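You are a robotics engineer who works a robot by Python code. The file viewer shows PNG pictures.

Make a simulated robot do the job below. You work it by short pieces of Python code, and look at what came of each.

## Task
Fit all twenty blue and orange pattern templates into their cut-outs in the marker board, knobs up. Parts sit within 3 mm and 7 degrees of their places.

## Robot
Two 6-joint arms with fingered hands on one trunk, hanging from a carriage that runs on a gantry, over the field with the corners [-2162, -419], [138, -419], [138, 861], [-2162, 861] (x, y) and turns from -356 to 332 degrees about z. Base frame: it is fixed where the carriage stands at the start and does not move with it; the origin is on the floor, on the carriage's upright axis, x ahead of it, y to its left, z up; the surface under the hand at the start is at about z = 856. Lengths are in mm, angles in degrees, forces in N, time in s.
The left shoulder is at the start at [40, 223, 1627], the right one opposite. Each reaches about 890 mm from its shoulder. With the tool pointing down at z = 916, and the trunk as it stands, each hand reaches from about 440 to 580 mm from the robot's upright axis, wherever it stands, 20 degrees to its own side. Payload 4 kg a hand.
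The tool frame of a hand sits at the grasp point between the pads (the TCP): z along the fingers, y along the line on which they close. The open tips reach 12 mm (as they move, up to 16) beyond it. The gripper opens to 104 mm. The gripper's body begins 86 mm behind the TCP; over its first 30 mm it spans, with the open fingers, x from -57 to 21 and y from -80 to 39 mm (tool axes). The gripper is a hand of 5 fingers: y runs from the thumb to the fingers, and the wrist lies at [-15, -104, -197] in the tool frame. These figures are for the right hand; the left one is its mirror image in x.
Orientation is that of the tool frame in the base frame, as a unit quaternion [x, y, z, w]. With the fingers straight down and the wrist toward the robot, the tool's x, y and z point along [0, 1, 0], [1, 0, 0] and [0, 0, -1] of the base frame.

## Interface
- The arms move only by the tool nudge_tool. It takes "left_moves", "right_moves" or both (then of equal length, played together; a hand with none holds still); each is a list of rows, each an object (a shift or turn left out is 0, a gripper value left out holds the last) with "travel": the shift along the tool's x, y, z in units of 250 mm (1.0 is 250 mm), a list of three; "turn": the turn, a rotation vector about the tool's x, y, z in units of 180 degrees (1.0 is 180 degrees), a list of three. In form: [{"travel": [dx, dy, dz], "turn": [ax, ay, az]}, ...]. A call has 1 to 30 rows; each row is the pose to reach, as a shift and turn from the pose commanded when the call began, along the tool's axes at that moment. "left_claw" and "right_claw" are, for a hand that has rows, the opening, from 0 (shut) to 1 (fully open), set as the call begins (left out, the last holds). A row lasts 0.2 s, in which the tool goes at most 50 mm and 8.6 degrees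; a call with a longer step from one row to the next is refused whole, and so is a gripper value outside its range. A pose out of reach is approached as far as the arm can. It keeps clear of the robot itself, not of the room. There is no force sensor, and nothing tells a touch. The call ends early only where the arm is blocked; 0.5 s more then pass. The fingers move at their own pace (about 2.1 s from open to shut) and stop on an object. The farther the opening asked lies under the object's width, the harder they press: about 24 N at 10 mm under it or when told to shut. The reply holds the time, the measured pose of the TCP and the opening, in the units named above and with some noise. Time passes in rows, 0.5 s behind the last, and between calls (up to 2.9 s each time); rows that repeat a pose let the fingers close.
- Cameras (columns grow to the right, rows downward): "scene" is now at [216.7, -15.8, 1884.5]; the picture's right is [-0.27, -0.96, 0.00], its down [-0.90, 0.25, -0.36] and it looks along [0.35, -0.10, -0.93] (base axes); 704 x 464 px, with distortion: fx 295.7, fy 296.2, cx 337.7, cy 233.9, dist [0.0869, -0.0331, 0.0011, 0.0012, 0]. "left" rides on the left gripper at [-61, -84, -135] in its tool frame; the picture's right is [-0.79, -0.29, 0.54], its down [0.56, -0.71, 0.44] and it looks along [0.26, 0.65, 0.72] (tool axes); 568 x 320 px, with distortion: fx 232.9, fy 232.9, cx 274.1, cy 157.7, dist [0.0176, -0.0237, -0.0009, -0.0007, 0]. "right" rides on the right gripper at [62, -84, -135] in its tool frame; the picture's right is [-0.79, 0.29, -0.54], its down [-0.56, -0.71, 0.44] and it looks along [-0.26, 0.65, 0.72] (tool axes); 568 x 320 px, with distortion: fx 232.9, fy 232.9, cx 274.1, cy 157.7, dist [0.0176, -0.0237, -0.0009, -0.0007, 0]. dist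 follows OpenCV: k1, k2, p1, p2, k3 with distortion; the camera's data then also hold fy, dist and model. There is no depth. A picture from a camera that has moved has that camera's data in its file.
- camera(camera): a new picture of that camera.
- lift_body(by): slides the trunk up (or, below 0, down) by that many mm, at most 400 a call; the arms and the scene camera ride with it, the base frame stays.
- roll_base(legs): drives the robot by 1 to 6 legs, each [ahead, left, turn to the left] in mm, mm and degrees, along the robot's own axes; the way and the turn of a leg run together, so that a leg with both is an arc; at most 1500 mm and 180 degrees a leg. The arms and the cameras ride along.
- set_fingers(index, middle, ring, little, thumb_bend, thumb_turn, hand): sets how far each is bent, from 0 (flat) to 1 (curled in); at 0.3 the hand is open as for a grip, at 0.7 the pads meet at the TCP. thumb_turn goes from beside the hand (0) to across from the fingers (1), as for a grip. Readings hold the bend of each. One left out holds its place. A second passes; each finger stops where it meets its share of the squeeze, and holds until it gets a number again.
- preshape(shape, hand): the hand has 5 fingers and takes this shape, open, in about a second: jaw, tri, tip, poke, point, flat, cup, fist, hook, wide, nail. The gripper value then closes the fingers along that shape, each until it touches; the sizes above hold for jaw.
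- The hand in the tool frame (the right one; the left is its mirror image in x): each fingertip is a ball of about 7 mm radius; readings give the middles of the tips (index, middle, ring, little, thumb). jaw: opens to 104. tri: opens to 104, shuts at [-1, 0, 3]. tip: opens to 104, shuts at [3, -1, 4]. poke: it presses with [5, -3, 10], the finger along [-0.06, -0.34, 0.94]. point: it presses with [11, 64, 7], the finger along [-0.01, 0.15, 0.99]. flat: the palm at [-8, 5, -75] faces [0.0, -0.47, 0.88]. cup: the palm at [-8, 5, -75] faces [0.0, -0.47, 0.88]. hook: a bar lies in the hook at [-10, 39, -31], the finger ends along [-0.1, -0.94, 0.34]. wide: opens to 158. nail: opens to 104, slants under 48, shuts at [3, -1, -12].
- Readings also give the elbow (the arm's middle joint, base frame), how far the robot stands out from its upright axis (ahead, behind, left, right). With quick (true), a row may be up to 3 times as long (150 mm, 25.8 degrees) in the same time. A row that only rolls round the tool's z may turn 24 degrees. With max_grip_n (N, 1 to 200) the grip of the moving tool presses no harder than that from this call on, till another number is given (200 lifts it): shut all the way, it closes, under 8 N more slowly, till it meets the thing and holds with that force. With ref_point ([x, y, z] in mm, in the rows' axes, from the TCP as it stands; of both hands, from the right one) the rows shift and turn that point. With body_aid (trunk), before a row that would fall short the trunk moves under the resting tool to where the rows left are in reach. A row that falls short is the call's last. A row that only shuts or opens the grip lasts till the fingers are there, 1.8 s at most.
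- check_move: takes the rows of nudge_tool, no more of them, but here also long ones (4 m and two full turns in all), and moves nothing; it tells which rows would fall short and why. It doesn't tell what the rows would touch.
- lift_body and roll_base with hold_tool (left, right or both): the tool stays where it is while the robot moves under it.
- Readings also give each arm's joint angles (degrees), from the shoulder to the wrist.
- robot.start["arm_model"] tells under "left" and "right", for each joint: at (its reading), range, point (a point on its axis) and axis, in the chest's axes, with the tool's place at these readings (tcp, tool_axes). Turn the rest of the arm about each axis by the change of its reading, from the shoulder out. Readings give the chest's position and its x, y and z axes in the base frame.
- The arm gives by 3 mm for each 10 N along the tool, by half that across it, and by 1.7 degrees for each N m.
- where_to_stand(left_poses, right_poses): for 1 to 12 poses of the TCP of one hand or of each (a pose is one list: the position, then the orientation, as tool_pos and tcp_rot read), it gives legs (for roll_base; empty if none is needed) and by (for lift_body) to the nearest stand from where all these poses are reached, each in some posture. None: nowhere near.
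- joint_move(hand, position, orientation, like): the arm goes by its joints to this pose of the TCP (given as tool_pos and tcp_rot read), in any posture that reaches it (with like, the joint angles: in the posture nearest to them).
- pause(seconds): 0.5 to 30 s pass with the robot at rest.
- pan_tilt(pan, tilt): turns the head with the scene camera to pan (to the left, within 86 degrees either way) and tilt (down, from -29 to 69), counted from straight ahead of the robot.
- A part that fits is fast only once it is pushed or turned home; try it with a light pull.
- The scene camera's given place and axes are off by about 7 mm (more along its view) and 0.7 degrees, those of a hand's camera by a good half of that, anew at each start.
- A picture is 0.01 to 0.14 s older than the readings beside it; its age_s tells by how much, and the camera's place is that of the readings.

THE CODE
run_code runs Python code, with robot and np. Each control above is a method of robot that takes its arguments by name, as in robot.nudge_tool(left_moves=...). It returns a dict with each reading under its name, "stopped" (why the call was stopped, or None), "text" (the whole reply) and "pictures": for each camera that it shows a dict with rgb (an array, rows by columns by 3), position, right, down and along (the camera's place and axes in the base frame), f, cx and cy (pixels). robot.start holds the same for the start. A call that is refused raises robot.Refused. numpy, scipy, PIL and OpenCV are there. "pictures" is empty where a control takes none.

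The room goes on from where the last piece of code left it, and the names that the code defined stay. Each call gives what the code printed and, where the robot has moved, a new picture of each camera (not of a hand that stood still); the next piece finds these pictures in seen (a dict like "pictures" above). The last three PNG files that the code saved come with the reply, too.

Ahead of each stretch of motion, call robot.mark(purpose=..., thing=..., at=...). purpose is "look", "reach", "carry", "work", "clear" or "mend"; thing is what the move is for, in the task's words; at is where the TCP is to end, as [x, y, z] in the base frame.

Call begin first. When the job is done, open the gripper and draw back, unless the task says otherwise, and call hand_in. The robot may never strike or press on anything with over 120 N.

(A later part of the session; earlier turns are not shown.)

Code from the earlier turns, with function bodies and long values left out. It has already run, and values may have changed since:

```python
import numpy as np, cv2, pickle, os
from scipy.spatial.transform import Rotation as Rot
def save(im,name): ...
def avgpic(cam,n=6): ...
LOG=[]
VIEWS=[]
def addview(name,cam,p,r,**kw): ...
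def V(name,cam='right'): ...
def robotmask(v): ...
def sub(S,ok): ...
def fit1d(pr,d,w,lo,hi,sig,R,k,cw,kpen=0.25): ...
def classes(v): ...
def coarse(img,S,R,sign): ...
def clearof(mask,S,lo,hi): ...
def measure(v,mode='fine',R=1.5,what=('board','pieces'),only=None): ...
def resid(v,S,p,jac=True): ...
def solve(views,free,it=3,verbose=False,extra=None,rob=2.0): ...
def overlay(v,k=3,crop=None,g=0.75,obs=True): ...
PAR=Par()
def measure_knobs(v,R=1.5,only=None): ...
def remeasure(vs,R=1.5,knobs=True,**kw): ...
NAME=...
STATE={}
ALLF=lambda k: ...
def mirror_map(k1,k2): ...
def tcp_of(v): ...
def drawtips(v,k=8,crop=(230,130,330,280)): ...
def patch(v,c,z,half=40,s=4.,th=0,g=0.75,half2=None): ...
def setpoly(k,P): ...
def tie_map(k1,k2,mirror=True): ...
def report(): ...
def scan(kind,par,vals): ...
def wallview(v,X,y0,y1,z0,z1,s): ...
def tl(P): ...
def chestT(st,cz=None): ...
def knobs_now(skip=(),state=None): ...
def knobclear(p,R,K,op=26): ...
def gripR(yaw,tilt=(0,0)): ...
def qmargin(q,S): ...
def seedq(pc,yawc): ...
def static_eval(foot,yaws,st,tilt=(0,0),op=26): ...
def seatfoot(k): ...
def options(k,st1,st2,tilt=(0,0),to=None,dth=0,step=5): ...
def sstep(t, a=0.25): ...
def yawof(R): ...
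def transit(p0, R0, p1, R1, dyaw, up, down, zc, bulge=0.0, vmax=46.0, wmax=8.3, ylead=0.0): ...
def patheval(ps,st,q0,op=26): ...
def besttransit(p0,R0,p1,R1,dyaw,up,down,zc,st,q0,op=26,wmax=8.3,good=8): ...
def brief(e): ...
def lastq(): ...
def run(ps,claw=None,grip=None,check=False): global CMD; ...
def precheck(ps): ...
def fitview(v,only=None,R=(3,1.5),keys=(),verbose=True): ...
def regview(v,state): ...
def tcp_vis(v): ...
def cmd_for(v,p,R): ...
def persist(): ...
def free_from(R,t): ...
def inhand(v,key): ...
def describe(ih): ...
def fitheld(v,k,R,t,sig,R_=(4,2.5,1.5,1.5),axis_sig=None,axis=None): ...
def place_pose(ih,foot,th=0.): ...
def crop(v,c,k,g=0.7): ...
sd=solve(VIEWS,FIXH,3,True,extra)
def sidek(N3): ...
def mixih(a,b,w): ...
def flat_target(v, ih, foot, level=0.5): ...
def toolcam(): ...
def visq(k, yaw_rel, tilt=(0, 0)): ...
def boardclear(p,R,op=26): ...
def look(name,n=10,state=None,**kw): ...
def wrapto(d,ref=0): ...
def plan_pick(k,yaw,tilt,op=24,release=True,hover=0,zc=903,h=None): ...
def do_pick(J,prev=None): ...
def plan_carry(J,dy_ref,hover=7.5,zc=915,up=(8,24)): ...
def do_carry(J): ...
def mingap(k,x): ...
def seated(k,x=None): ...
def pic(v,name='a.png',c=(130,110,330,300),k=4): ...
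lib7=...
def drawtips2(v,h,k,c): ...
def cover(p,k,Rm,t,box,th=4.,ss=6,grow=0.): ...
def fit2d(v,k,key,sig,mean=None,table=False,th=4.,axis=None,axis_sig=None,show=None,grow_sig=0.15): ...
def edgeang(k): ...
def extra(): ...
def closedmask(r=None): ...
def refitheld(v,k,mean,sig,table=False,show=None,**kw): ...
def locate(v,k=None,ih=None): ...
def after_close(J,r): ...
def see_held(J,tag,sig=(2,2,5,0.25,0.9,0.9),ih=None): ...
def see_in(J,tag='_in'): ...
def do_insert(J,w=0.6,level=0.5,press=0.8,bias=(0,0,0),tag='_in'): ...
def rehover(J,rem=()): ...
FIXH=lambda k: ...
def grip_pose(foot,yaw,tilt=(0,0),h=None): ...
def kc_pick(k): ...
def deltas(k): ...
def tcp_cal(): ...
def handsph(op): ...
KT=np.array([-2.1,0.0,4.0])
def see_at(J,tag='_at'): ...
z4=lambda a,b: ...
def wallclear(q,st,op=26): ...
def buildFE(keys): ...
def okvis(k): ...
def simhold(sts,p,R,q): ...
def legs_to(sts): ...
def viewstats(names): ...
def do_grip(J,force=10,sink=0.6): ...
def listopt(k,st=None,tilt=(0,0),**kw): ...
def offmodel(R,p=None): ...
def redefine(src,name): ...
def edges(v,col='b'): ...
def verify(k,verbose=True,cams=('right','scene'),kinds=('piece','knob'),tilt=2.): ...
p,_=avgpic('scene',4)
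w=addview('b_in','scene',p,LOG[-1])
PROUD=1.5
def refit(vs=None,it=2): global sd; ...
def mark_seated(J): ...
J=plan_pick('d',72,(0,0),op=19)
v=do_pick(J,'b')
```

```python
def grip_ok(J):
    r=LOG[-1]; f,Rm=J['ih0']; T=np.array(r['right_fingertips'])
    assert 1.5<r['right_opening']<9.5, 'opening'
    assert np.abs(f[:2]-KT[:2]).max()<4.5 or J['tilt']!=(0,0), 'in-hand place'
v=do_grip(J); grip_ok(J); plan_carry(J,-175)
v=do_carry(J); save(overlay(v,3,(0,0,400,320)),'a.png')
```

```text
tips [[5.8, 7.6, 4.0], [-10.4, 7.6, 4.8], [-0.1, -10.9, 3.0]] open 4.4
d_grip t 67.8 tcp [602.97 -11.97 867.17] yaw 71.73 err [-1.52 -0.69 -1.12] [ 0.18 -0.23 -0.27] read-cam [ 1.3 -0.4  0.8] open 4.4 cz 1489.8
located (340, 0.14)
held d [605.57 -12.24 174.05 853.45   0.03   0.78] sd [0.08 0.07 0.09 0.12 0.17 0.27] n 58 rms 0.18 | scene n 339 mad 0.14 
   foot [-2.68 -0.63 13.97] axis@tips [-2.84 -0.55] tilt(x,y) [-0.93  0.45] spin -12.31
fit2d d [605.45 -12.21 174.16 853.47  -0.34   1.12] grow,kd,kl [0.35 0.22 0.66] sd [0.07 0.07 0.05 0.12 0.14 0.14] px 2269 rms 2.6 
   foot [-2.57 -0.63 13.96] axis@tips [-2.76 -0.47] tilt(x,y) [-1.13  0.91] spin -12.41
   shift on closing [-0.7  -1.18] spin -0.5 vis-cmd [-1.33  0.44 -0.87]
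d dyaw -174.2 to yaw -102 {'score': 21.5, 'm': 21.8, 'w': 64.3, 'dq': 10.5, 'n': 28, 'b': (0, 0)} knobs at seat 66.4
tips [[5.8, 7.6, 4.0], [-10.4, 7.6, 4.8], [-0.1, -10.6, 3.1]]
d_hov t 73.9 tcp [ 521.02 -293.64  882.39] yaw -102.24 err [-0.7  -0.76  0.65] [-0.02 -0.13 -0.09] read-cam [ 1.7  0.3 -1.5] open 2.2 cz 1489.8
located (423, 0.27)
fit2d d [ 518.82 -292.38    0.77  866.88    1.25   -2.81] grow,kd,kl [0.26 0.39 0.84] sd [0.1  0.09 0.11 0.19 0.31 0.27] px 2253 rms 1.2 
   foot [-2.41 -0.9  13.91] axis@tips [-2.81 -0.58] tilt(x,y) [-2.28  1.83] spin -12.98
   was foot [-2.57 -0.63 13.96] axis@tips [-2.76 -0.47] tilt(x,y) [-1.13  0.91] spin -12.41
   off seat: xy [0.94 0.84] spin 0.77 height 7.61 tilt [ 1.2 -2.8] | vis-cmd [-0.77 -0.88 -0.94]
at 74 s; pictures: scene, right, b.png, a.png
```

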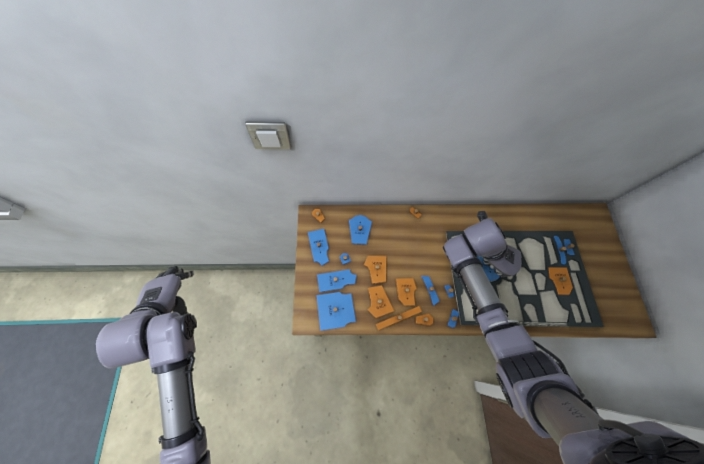

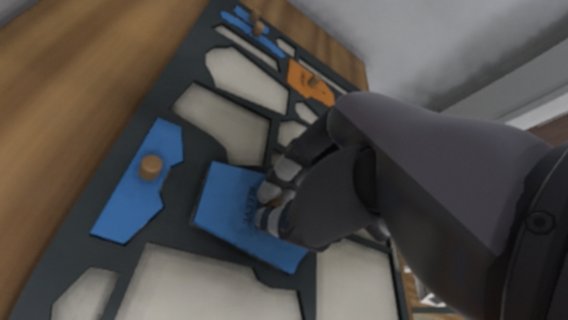

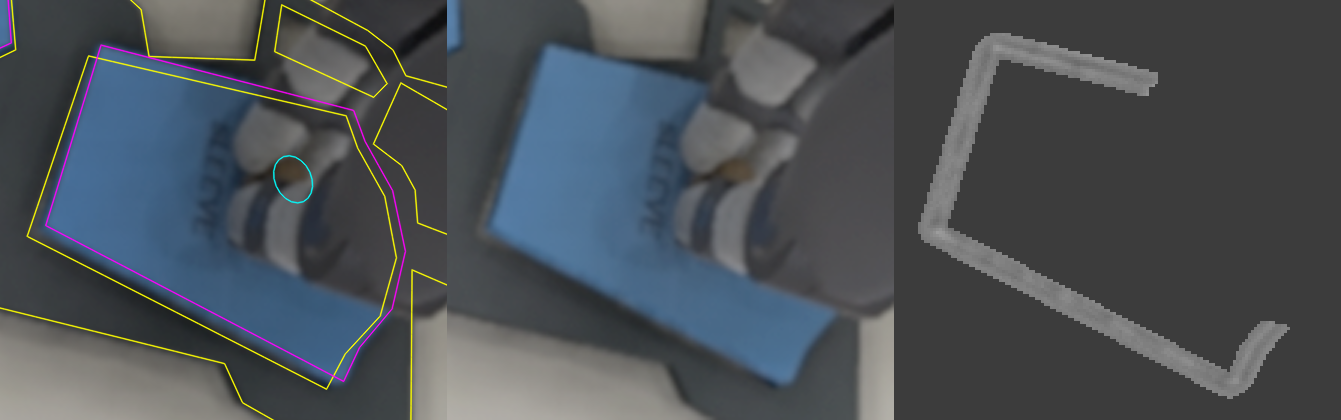

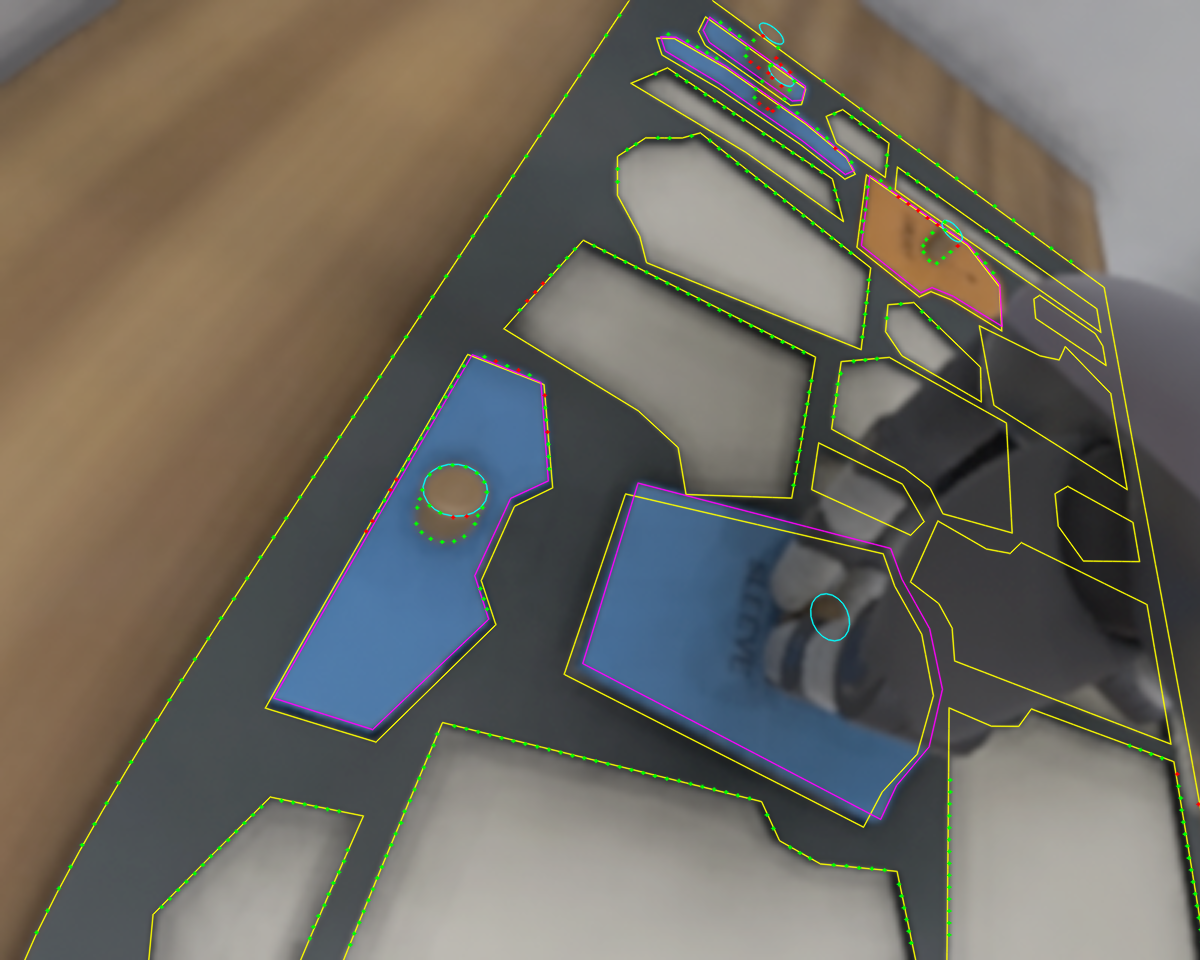

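```python
rehover(J); verify('b'); verify('n')
v=do_insert(J,w=0.95,level=0.85,press=0.7)
```

```text
off seat: xy [0.96 0.84] spin 0.77 height 7.65 tilt [ 1.2 -2.8] mad 0.19 zs-zb [1.5]
b views 1 n 69 xy [0.46 0.09] spin -0.65 over board 2.89 tilt [-0.1 -0.3] sd [0.05 0.3  0.07 0.5  0.24 0.36]
n views 4 n 38 xy [-0.02  0.51] spin -0.05 over board 1.56 tilt [-0.   0.2] sd [0.24 0.57 0.76 0.36 0.66 0.34]
correction [-0.4  -0.62 -7.73] [-1.01  2.34 -0.74]
tips [[6.6, 6.8, 4.4], [-10.4, 7.6, 4.8], [-0.1, -10.6, 3.1]]
d_in t 75.0 tcp [ 521.04 -293.57  873.79] yaw -102.91 err [-0.28 -0.07  0.48] [ 0.12  0.04 -0.05] read-cam [0.7 0.3 0.4] open 2.2 cz 1490.0
fit2d d [ 518.16 -293.43    0.01  859.88    0.36   -0.38] grow,kd,kl [0.27 0.33 0.64] sd [0.12 0.11 0.13 0.19 0.34 0.31] px 2222 rms 1.2 
   foot [-2.58 -0.36 14.1 ] axis@tips [-3.   -0.04] tilt(x,y) [-2.38  1.79] spin -12.97
(432, 0.22) hand over target [0.61 0.22 0.87] | template: xy [ 0.28 -0.21] spin 0.01 over board top 2.21 tilt [ 0.4 -0.4] gap 0.91
at 75 s; pictures: scene, right, b.png
```

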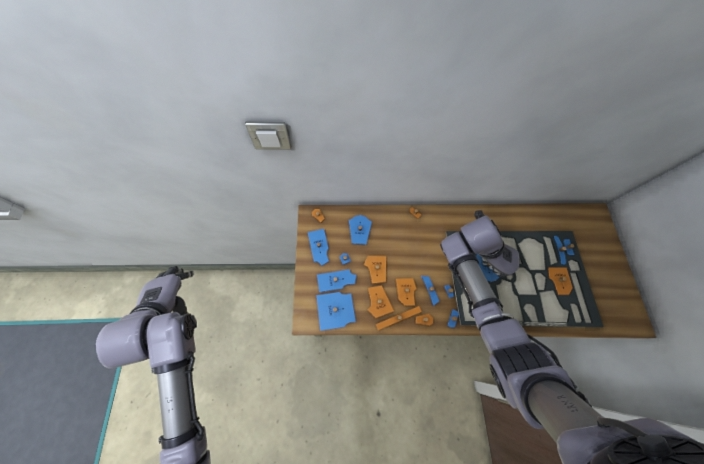

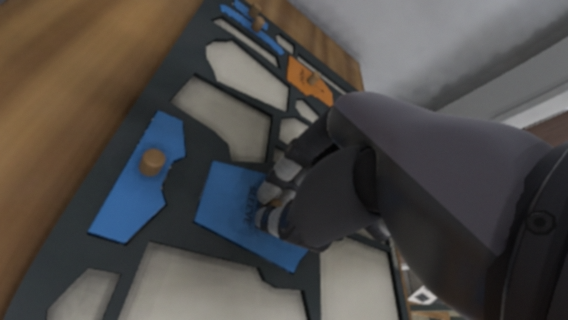

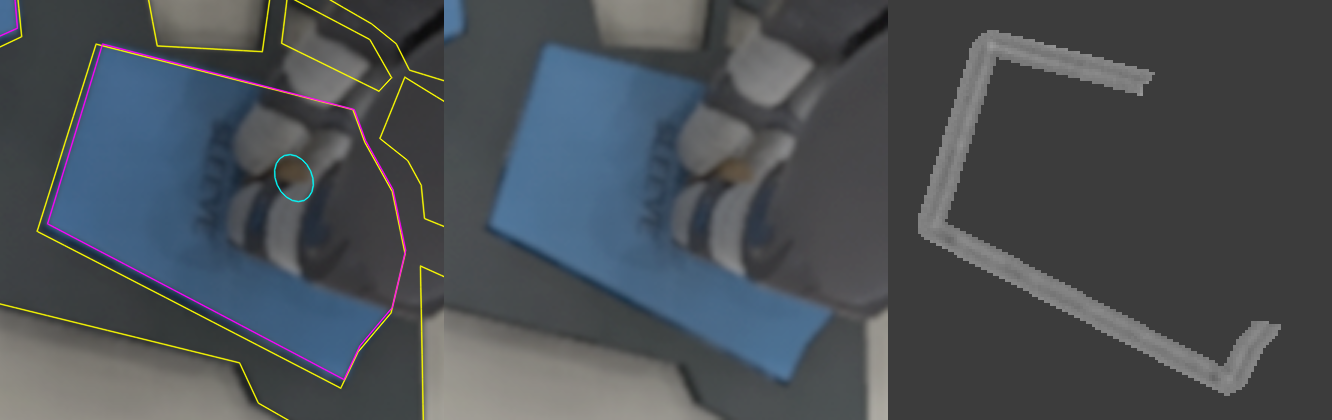

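```python
mark_seated(J)
J=plan_pick('l',85,(0,0),op=19)
v=do_pick(J,'d'); save(overlay(v,3,(0,0,400,320)),'a.png')
```

```text
l orange FRONT (1) dyaw 188 {'score': 20.4, 'm': 21.8, 'w': 103.1, 'dq': 11.6, 'n': 30, 'b': (0, 0)} knobs 21.3 board 111.6 vis (0.15, 43)
Traceback (most recent call last):
  File "code71", line 4, in <module>
    v=do_pick(J,'d'); save(overlay(v,3,(0,0,400,320)),'a.png')
RuntimeError: right hand would fall short: row 25 (row 25: the arm would meet the robot's body; short by 8.0 mm and 247.0 degrees; another posture of the arm reaches the last pose; with body_aid the robot looks for a place from which the rows are in reach)
right fingertips at the last pose, as now bent (base frame): [[433.0, -35.0, 864.0], [449.0, -35.0, 864.0], [465.0, -48.0, 933.0], [481.0, -53.0, 939.0], [437.0, -52.0, 865.0]]
at 75 s; pictures: scene
```

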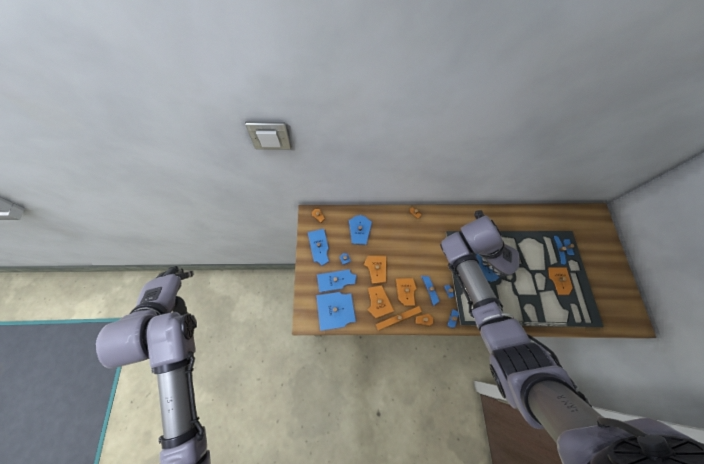

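```python
def torows(p0,R0,poses):
    out=[]; prev=np.zeros(3)
    for p,R in poses:
        rv=Rot.from_matrix(R0.T@R).as_rotvec(); n=np.linalg.norm(rv)
        if n>2:
            alt=rv*(1-2*np.pi/n)
            if np.linalg.norm(alt-prev)<np.linalg.norm(rv-prev): rv=alt
        prev=rv; out.append({'travel':[float(x) for x in R0.T@(p-p0)/250],'turn':[float(x) for x in rv/np.pi]})
    return out
lib7=lib7.replace("op=26,wmax=8.3,good=8","op=26,wmax=8.5,good=8"); redefine(lib7,'besttransit')
J=plan_pick('l',76,(0,0),op=19)
v=do_pick(J,'d'); save(overlay(v,3,(0,0,400,320)),'a.png')
```

```text
l orange FRONT (1) dyaw 179 {'score': 20.5, 'm': 21.8, 'w': 103.1, 'dq': 11.5, 'n': 29, 'b': (0, 0)} knobs 21.2 board 113.1 vis (0.19, 39)
l_at t 82.3 tcp [438.84 -40.02 868.54] yaw 76.17 err [ 0.26  1.27 -0.01] [-0.01 -0.16  0.17] read-cam [ 1.1 -1.9 -0.7] open 19.4 cz 1489.9
(383, 0.32) template moved by [-0.11  0.18 -0.  ] hand off by (tool) [-0.39  0.9   0.38] vis-cmd [ 0.05  1.69 -1.63]
at 82 s; pictures: scene, right, a.png
```

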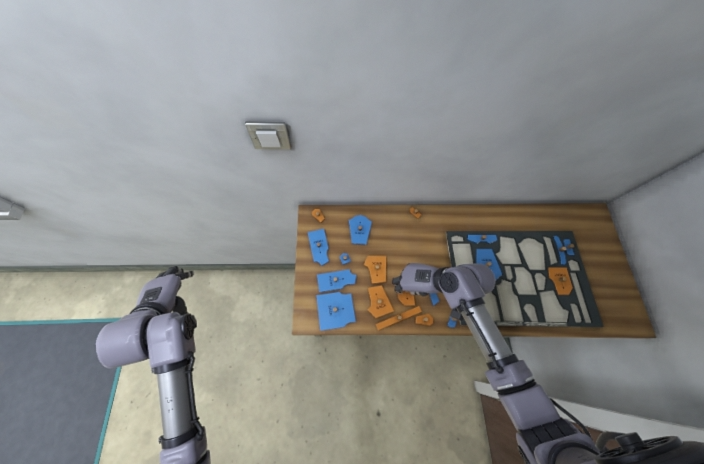

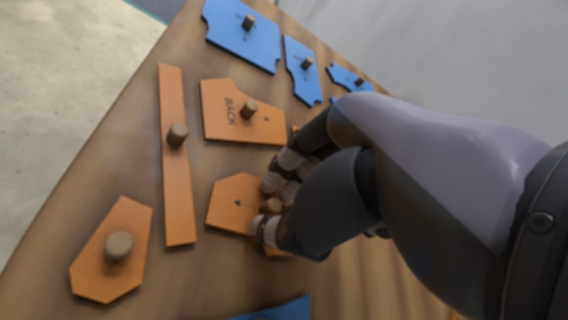

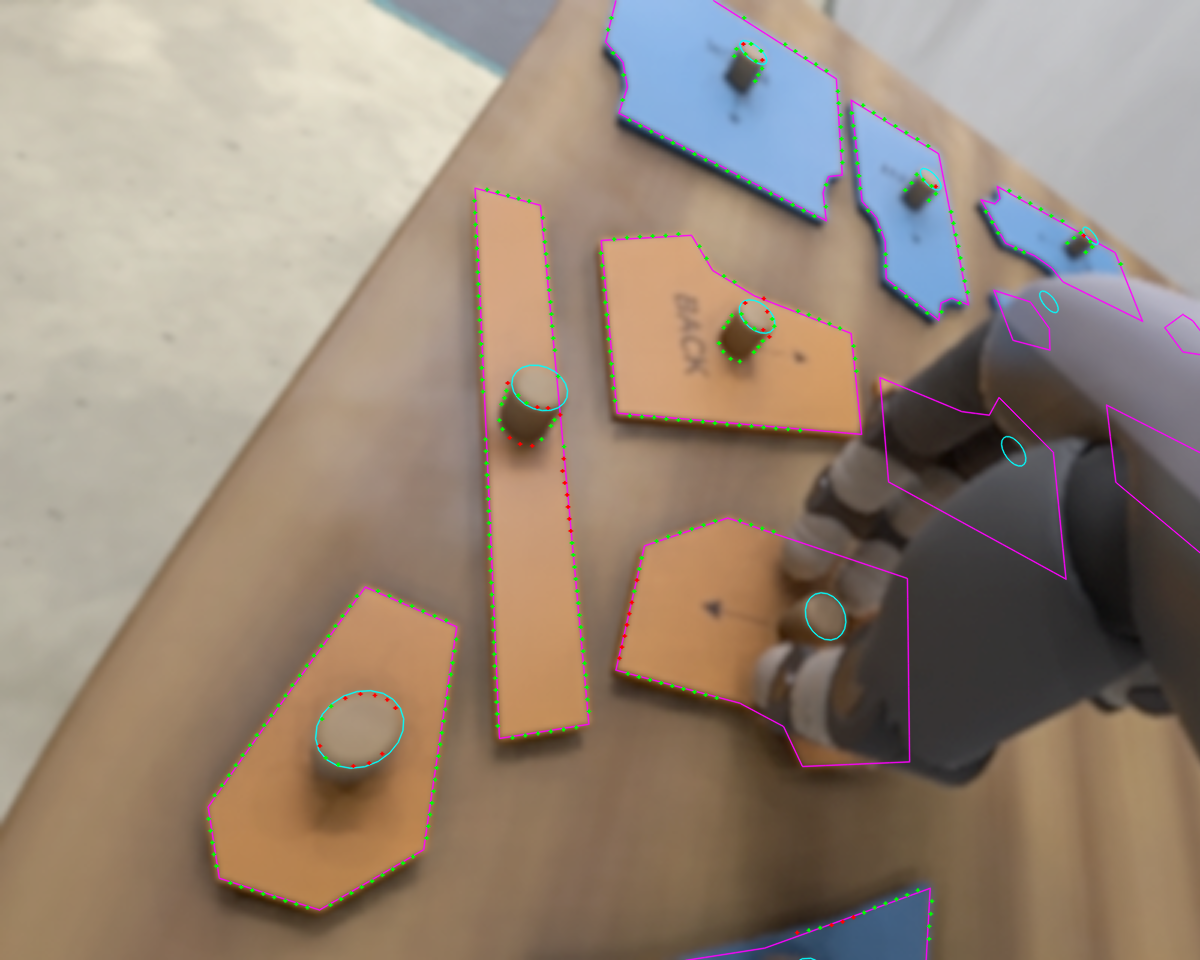

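```python
v=do_grip(J); grip_ok(J); plan_carry(J,-180)
v=do_carry(J); rehover(J); save(overlay(v,3,(0,0,400,320)),'a.png'); verify('b'); verify('d')
```

```text
tips [[5.6, 9.5, 4.5], [-10.0, 9.7, 3.8], [-0.7, -10.3, 3.3]] open 6.4
l_grip t 83.6 tcp [437.43 -41.73 868.8 ] yaw 76.24 err [-0.56  0.34  0.47] [-0.01 -0.06  0.24] read-cam [ 1.4 -1.4 -1.1] open 6.4 cz 1489.8
located (384, 0.13)
held l [ 440.45  -40.49 -178.12  853.17   -0.11    0.43] sd [0.1  0.07 0.13 0.15 0.28 0.37] n 38 rms 0.14 | scene n 382 mad 0.13 
   foot [-3.13  0.62 13.58] axis@tips [-3.19  0.67] tilt(x,y) [-0.39  0.27] spin -15.63
fit2d l [ 440.3   -40.47 -178.31  853.02   -0.42    0.28] grow,kd,kl [0.24 0.39 0.54] sd [0.12 0.1  0.13 0.17 0.37 0.33] px 1783 rms 2.9 
   foot [-2.97  0.61 13.72] axis@tips [-3.   0.7] tilt(x,y) [-0.17  0.54] spin -15.44
   shift on closing [0.22 0.42] spin -0.6 vis-cmd [-0.72  1.7  -1.59]
l dyaw -181.7 to yaw -106 {'score': 19.4, 'm': 26.8, 'w': 154.4, 'dq': 12.6, 'n': 28, 'b': (0, 0)} knobs at seat 53.6
tips [[6.7, 8.0, 3.6], [-9.8, 10.1, 3.4], [-0.1, -9.5, 2.2]]
l_hov t 89.7 tcp [ 470.29 -389.11  880.03] yaw -105.47 err [-1.85  0.57 -1.43] [ 0.12 -0.19  0.22] read-cam [ 0.6 -2.   0.3] open 5.4 cz 1489.8
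located (437, 0.37)
fit2d l [ 467.09 -391.06    0.06  865.17    1.01   -0.91] grow,kd,kl [0.32 0.41 0.73] sd [0.12 0.11 0.16 0.18 0.44 0.37] px 1797 rms 1.6 
   foot [-2.91  0.6  13.77] axis@tips [-2.98  0.79] tilt(x,y) [-0.4   1.08] spin -15.51
   was foot [-2.97  0.61 13.72] axis@tips [-3.   0.7] tilt(x,y) [-0.17  0.54] spin -15.44
   off seat: xy [-0.53 -0.48] spin 0.06 height 6.40 tilt [ 1.  -0.9] | vis-cmd [-2.14 -1.59 -2.51]
   off seat: xy [-0.51 -0.34] spin 0.05 height 6.54 tilt [ 1.  -0.9] mad 0.16 zs-zb [1.5]
b views 2 n 145 xy [ 0.49 -0.2 ] spin -0.64 over board 2.55 tilt [-0.1 -0.1] sd [0.02 0.17 0.04 0.27 0.14 0.24]
d views 1 n 40 xy [0.38 0.78] spin 0.04 over board 1.53 tilt [0.1 0. ] sd [1.49 0.16 0.09 3.54 1.88 1.94]
at 90 s; pictures: scene, right, b.png, a.png
```

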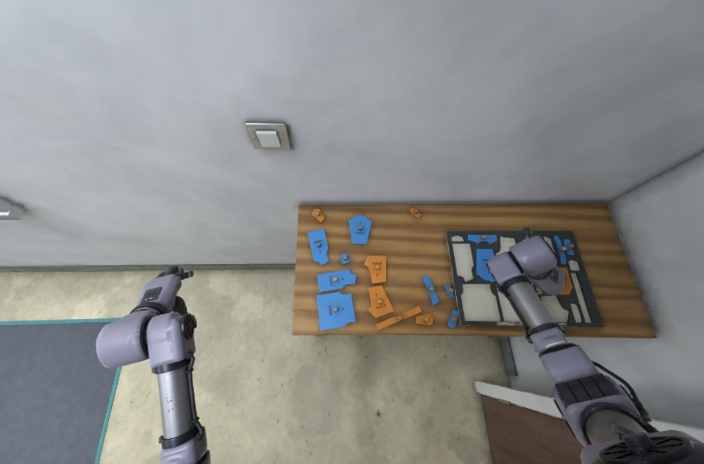

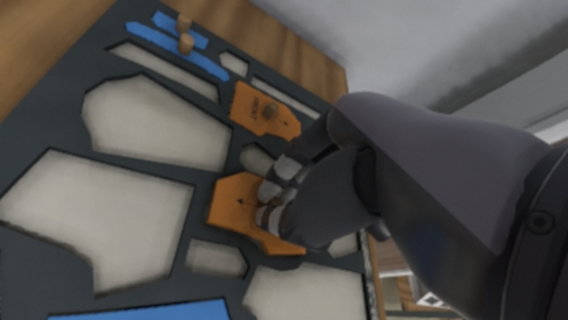

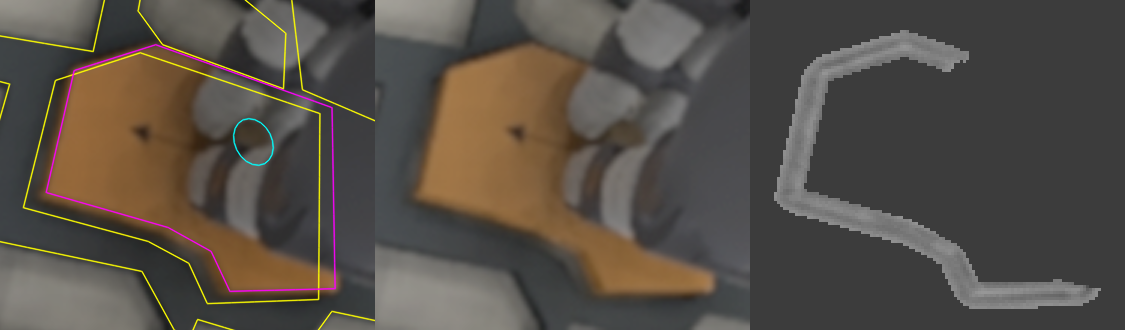

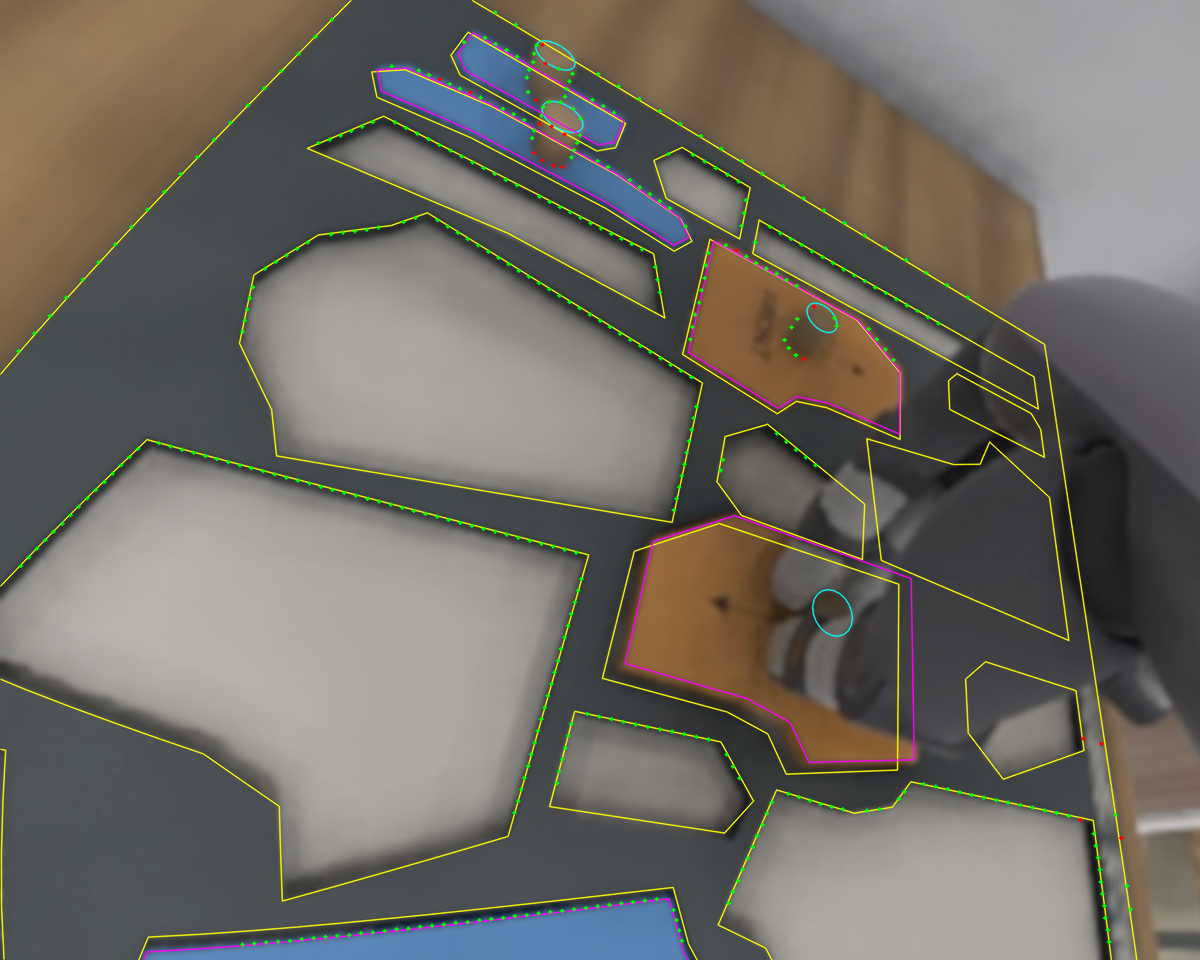

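```python
import glob, inspect
v=do_insert(J,w=0.9,level=0.7,press=0.7)
save(overlay(v,3,(0,0,400,320)),'a.png')
```

```text
correction [ 0.67  0.5  -6.58] [-0.67  0.61 -0.04]
tips [[6.7, 8.0, 3.6], [-9.8, 10.1, 3.4], [-0.1, -9.5, 2.2]]
l_in t 90.8 tcp [ 471.22 -389.1   875.18] yaw -105.72 err [-1.59  0.08  1.  ] [-0.   -0.    0.01] read-cam [ 0.4 -0.4 -1.6] open 5.4 cz 1489.9
fit2d l [ 467.8  -390.72   -0.44  859.39    0.87   -0.62] grow,kd,kl [0.28 0.29 0.67] sd [0.14 0.12 0.13 0.21 0.33 0.34] px 1781 rms 1.9 
   foot [-2.85  0.88 13.62] axis@tips [-2.97  1.2 ] tilt(x,y) [-0.71  1.88] spin -15.28
(432, 0.16) hand over target [0.24 0.2  0.65] | template: xy [ 0.19 -0.1 ] spin -0.44 over board top 2.31 tilt [ 0.9 -0.6] gap 0.80
at 91 s; pictures: scene, right, b.png, a.png
```

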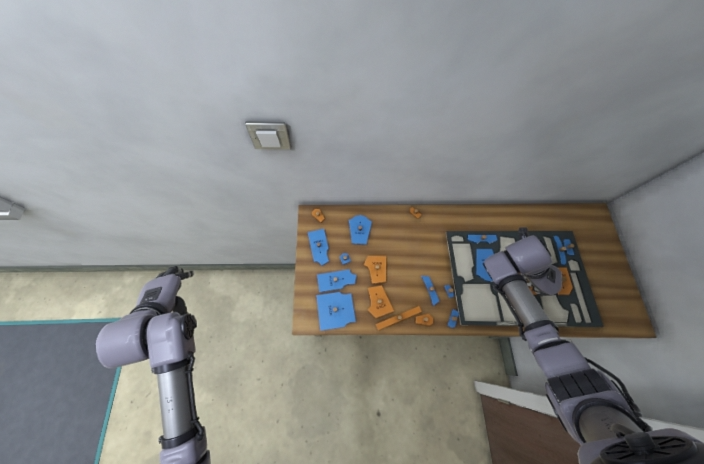

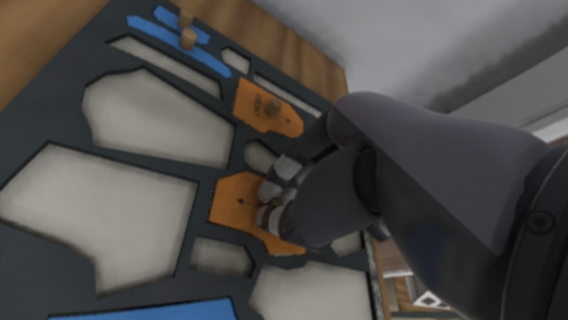

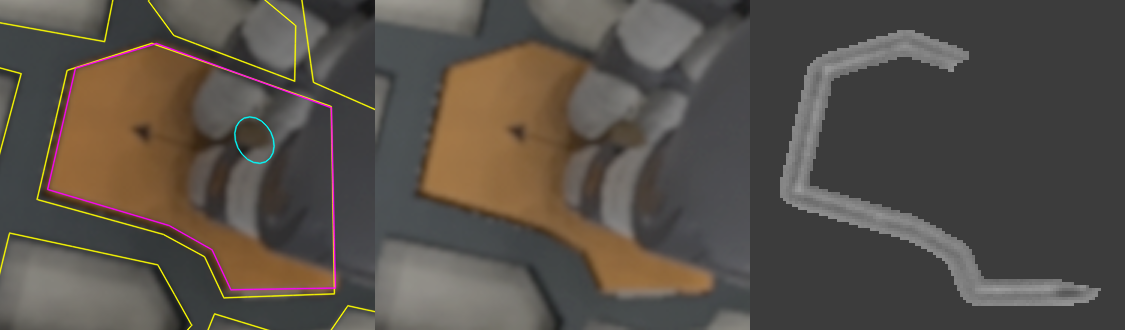

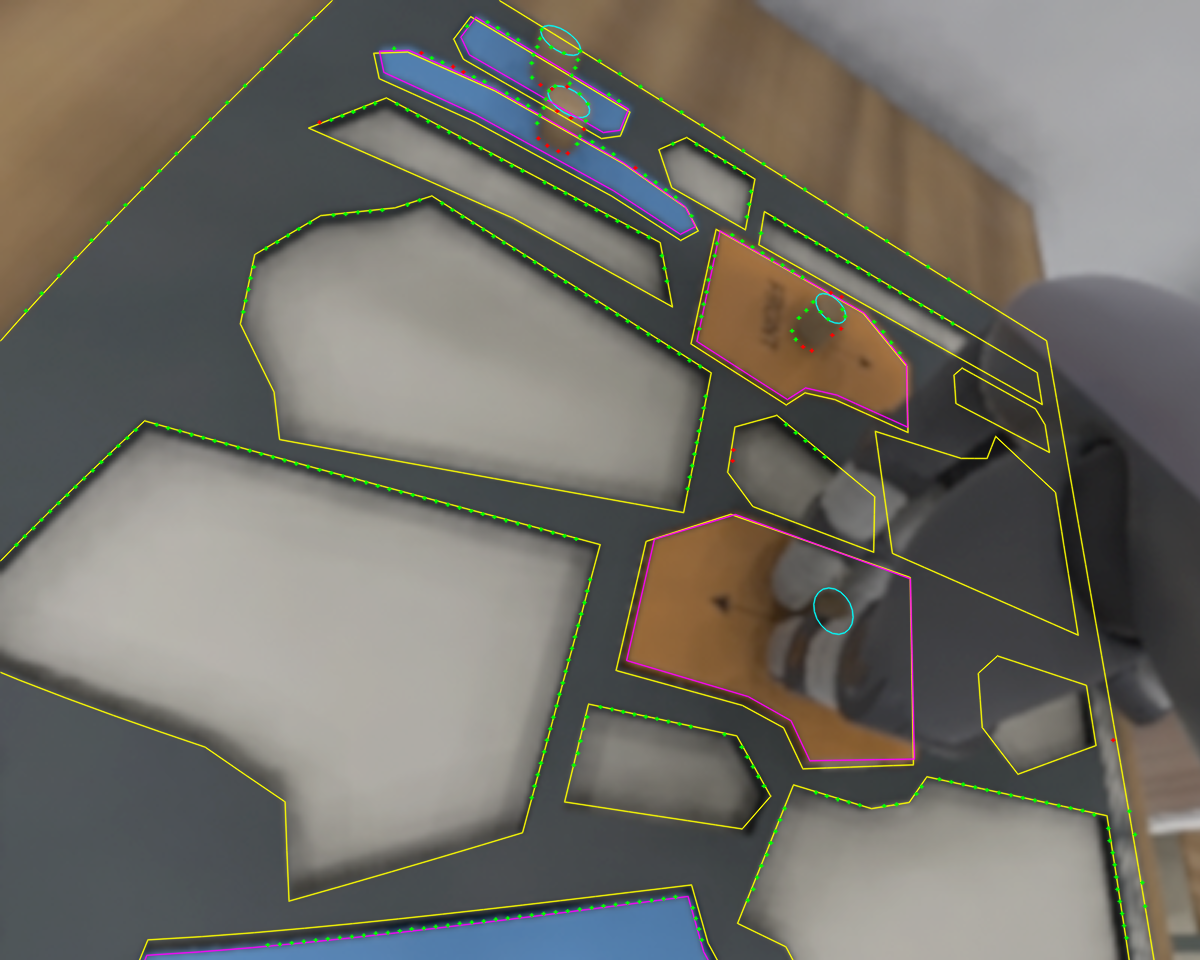

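```python
mark_seated(J)
for k in 'gesoa':
    print(k,NAME[k]); listopt(k)
```

```text
g blue collar
g [(-20, -15, 10, 0.15, 34), (-10, -15, 7, 0.18, 30)]
e orange BACK (1)
e [(60, -19, 8, 0.21, 46)]
s orange BACK (2)
s [(40, -178, 7, 0.18, 49), (50, -178, 12, 0.19, 46), (60, -178, 17, 0.21, 43), (70, -178, 21, 0.14, 48), (80, -178, 23, 0.13, 51), (90, -178, 24, 0.13, 53), (100, -178, 24, 0.13, 54), (110, -178, 23, 0.13, 54), (120, -178, 18, 0.13, 53), (130, -178, 14, 0.13, 53), (140, -178, 9, 0.13, 54)]
o orange waistband
o []
a blue placket
a [(-10, 74, 8, 1.99, 0), (0, 74, 14, 1.99, 0)]
at 91 s; pictures: none, as the robot has not moved
```

```python
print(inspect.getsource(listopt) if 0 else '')
s=open('/workdir/runs/start0/lib12.py').read()
print(s[:600])
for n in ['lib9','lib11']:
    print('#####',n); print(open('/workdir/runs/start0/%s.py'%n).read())
listopt('o',dth=180)
J=plan_pick('g',-20,(0,0),op=19)
```

```text
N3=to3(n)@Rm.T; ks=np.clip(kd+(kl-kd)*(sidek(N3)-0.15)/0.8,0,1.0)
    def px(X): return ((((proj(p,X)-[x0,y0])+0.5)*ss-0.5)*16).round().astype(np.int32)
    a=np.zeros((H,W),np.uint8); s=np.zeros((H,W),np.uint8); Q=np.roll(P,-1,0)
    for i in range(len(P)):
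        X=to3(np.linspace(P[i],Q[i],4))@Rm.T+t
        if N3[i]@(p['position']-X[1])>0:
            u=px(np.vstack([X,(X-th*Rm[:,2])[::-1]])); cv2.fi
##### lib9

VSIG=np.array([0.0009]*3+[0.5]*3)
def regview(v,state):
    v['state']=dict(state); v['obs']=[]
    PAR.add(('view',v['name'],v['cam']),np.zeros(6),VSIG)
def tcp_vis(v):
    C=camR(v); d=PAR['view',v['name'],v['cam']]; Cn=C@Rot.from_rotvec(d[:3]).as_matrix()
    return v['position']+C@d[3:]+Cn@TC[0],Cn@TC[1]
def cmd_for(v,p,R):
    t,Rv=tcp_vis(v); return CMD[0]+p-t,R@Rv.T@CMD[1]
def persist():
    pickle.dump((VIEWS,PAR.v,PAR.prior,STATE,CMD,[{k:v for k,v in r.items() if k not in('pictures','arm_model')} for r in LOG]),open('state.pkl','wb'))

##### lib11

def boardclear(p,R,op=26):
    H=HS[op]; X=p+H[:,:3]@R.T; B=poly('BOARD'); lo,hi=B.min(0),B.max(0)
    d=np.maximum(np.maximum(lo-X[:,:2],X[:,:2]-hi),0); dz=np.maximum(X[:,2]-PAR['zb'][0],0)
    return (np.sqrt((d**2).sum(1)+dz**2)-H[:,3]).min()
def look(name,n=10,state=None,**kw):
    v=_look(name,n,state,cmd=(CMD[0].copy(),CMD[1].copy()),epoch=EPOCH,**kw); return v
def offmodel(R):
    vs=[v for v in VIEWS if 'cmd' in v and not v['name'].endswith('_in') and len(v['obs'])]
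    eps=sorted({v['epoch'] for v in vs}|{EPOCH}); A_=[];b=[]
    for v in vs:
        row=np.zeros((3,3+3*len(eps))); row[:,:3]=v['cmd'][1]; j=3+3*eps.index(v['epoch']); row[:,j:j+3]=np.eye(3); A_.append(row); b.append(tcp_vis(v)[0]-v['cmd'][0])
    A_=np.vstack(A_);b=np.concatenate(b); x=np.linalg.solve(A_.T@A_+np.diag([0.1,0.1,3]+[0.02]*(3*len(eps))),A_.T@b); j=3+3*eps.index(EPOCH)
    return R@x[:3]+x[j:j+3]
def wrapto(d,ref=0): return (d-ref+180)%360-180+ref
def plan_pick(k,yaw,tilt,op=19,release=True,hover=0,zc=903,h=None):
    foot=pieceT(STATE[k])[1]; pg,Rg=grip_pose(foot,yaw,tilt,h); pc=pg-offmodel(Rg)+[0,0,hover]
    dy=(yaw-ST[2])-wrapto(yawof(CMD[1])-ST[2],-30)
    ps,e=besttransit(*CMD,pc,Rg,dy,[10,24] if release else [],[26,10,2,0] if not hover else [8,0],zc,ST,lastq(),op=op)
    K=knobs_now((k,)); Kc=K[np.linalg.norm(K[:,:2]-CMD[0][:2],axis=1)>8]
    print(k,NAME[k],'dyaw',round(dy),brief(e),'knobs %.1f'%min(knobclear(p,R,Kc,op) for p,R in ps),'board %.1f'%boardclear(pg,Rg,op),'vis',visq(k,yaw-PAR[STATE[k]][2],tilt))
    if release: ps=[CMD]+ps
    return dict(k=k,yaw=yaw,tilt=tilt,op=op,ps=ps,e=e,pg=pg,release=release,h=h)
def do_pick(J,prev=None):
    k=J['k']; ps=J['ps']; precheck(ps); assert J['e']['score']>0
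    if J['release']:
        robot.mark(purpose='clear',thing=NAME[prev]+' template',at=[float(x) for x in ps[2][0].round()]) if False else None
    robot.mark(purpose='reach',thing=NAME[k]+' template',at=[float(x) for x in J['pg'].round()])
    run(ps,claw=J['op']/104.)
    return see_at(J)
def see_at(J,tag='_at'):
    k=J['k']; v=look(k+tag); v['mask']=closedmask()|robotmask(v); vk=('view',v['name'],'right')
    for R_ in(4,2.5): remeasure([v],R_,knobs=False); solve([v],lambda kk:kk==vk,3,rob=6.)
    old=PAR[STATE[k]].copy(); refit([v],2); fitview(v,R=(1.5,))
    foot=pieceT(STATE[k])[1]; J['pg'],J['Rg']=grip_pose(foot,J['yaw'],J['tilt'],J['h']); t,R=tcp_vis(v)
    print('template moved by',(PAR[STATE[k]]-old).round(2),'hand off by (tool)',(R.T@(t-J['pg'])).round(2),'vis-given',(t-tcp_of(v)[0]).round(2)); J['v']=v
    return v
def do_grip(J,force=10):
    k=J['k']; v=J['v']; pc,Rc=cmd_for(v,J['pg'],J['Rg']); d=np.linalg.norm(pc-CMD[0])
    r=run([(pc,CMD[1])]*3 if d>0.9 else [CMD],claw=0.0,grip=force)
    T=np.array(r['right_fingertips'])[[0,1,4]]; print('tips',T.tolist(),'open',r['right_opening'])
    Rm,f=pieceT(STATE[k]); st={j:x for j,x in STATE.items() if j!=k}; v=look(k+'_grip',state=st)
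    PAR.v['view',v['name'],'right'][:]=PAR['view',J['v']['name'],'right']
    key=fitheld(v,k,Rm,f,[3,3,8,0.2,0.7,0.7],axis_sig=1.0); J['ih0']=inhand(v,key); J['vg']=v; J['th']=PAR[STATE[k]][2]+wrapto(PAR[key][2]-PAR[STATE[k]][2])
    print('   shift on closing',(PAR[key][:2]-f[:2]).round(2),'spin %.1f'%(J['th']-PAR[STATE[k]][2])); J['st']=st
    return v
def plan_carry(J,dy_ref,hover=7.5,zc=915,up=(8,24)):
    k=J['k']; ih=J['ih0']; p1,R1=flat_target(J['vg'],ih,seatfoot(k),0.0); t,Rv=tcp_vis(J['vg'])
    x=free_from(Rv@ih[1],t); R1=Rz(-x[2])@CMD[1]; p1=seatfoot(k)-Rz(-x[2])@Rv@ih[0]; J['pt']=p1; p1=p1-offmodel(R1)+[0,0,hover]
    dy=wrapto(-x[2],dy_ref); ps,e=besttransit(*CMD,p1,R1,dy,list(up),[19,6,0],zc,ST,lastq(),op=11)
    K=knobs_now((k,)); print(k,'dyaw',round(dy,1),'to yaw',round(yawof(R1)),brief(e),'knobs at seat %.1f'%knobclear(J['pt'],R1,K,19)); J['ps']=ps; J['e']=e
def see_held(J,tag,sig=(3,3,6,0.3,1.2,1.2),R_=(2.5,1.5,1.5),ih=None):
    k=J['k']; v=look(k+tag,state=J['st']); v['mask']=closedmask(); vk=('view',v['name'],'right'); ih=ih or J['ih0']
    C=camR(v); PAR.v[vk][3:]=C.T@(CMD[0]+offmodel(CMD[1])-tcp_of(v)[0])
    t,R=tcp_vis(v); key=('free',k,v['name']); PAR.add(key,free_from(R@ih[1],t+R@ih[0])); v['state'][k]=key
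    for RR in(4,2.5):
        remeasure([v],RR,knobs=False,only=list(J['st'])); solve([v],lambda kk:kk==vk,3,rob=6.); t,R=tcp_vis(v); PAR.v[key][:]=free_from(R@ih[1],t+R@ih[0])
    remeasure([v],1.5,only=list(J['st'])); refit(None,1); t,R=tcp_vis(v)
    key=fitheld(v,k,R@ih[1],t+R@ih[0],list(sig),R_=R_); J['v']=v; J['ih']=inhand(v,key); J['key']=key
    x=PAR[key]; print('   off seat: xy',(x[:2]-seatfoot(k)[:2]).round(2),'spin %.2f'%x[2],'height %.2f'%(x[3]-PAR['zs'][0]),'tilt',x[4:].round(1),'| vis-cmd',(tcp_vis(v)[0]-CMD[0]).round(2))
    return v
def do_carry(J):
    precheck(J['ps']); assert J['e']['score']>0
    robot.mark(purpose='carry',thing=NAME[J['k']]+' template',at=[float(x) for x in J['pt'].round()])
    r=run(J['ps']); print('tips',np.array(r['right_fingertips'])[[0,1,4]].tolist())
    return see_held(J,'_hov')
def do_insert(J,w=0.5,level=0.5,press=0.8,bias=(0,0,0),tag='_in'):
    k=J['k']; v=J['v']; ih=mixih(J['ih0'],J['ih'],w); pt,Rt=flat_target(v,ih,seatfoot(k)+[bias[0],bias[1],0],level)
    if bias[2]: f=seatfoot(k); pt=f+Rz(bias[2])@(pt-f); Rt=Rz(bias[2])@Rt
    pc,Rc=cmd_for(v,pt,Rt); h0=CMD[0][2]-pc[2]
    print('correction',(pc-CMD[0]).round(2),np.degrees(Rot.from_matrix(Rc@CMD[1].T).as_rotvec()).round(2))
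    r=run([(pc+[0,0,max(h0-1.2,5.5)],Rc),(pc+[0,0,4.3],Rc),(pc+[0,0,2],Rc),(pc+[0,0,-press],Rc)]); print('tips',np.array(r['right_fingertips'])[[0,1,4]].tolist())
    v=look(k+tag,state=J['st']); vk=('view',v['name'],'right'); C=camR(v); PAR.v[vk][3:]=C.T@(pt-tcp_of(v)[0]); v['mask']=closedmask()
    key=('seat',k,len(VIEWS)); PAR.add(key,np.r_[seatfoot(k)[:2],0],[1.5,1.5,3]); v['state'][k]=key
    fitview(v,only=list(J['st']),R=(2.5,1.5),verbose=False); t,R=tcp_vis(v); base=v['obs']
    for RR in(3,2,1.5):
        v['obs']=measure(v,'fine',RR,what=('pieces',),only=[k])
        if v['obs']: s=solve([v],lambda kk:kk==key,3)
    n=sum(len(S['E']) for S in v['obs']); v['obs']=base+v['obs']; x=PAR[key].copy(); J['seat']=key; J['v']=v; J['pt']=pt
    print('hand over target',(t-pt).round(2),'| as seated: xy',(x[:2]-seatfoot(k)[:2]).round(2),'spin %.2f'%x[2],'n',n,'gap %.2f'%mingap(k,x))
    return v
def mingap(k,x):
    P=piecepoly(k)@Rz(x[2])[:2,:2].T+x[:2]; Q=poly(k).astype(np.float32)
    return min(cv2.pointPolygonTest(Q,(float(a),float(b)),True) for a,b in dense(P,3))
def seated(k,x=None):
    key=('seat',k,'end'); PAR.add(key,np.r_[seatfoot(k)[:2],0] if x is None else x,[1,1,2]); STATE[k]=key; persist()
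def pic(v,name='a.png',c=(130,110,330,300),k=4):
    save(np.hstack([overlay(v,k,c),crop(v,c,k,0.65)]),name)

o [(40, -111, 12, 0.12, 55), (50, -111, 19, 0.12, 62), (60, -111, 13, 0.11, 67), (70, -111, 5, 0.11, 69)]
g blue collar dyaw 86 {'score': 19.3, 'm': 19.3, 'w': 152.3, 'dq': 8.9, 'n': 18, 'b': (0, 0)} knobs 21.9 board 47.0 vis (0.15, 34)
at 91 s; pictures: none, as the robot has not moved
```

```python
v=do_pick(J,'l')
save(overlay(v,3,(0,0,400,320)),'a.png')
```

```text
g_at t 95.9 tcp [ 444.41 -113.68  867.16] yaw -19.86 err [ 1.24 -0.47 -1.22] [-0.25 -0.04  0.14] read-cam [-0.9 -0.8  0.1] open 20.1 cz 1489.9
(230, 0.19) template moved by [-0.01  0.1  -0.01] hand off by (tool) [-0.5  -0.89  0.24] vis-cmd [-0.11  0.81 -1.87]
at 96 s; pictures: scene, right, a.png
```

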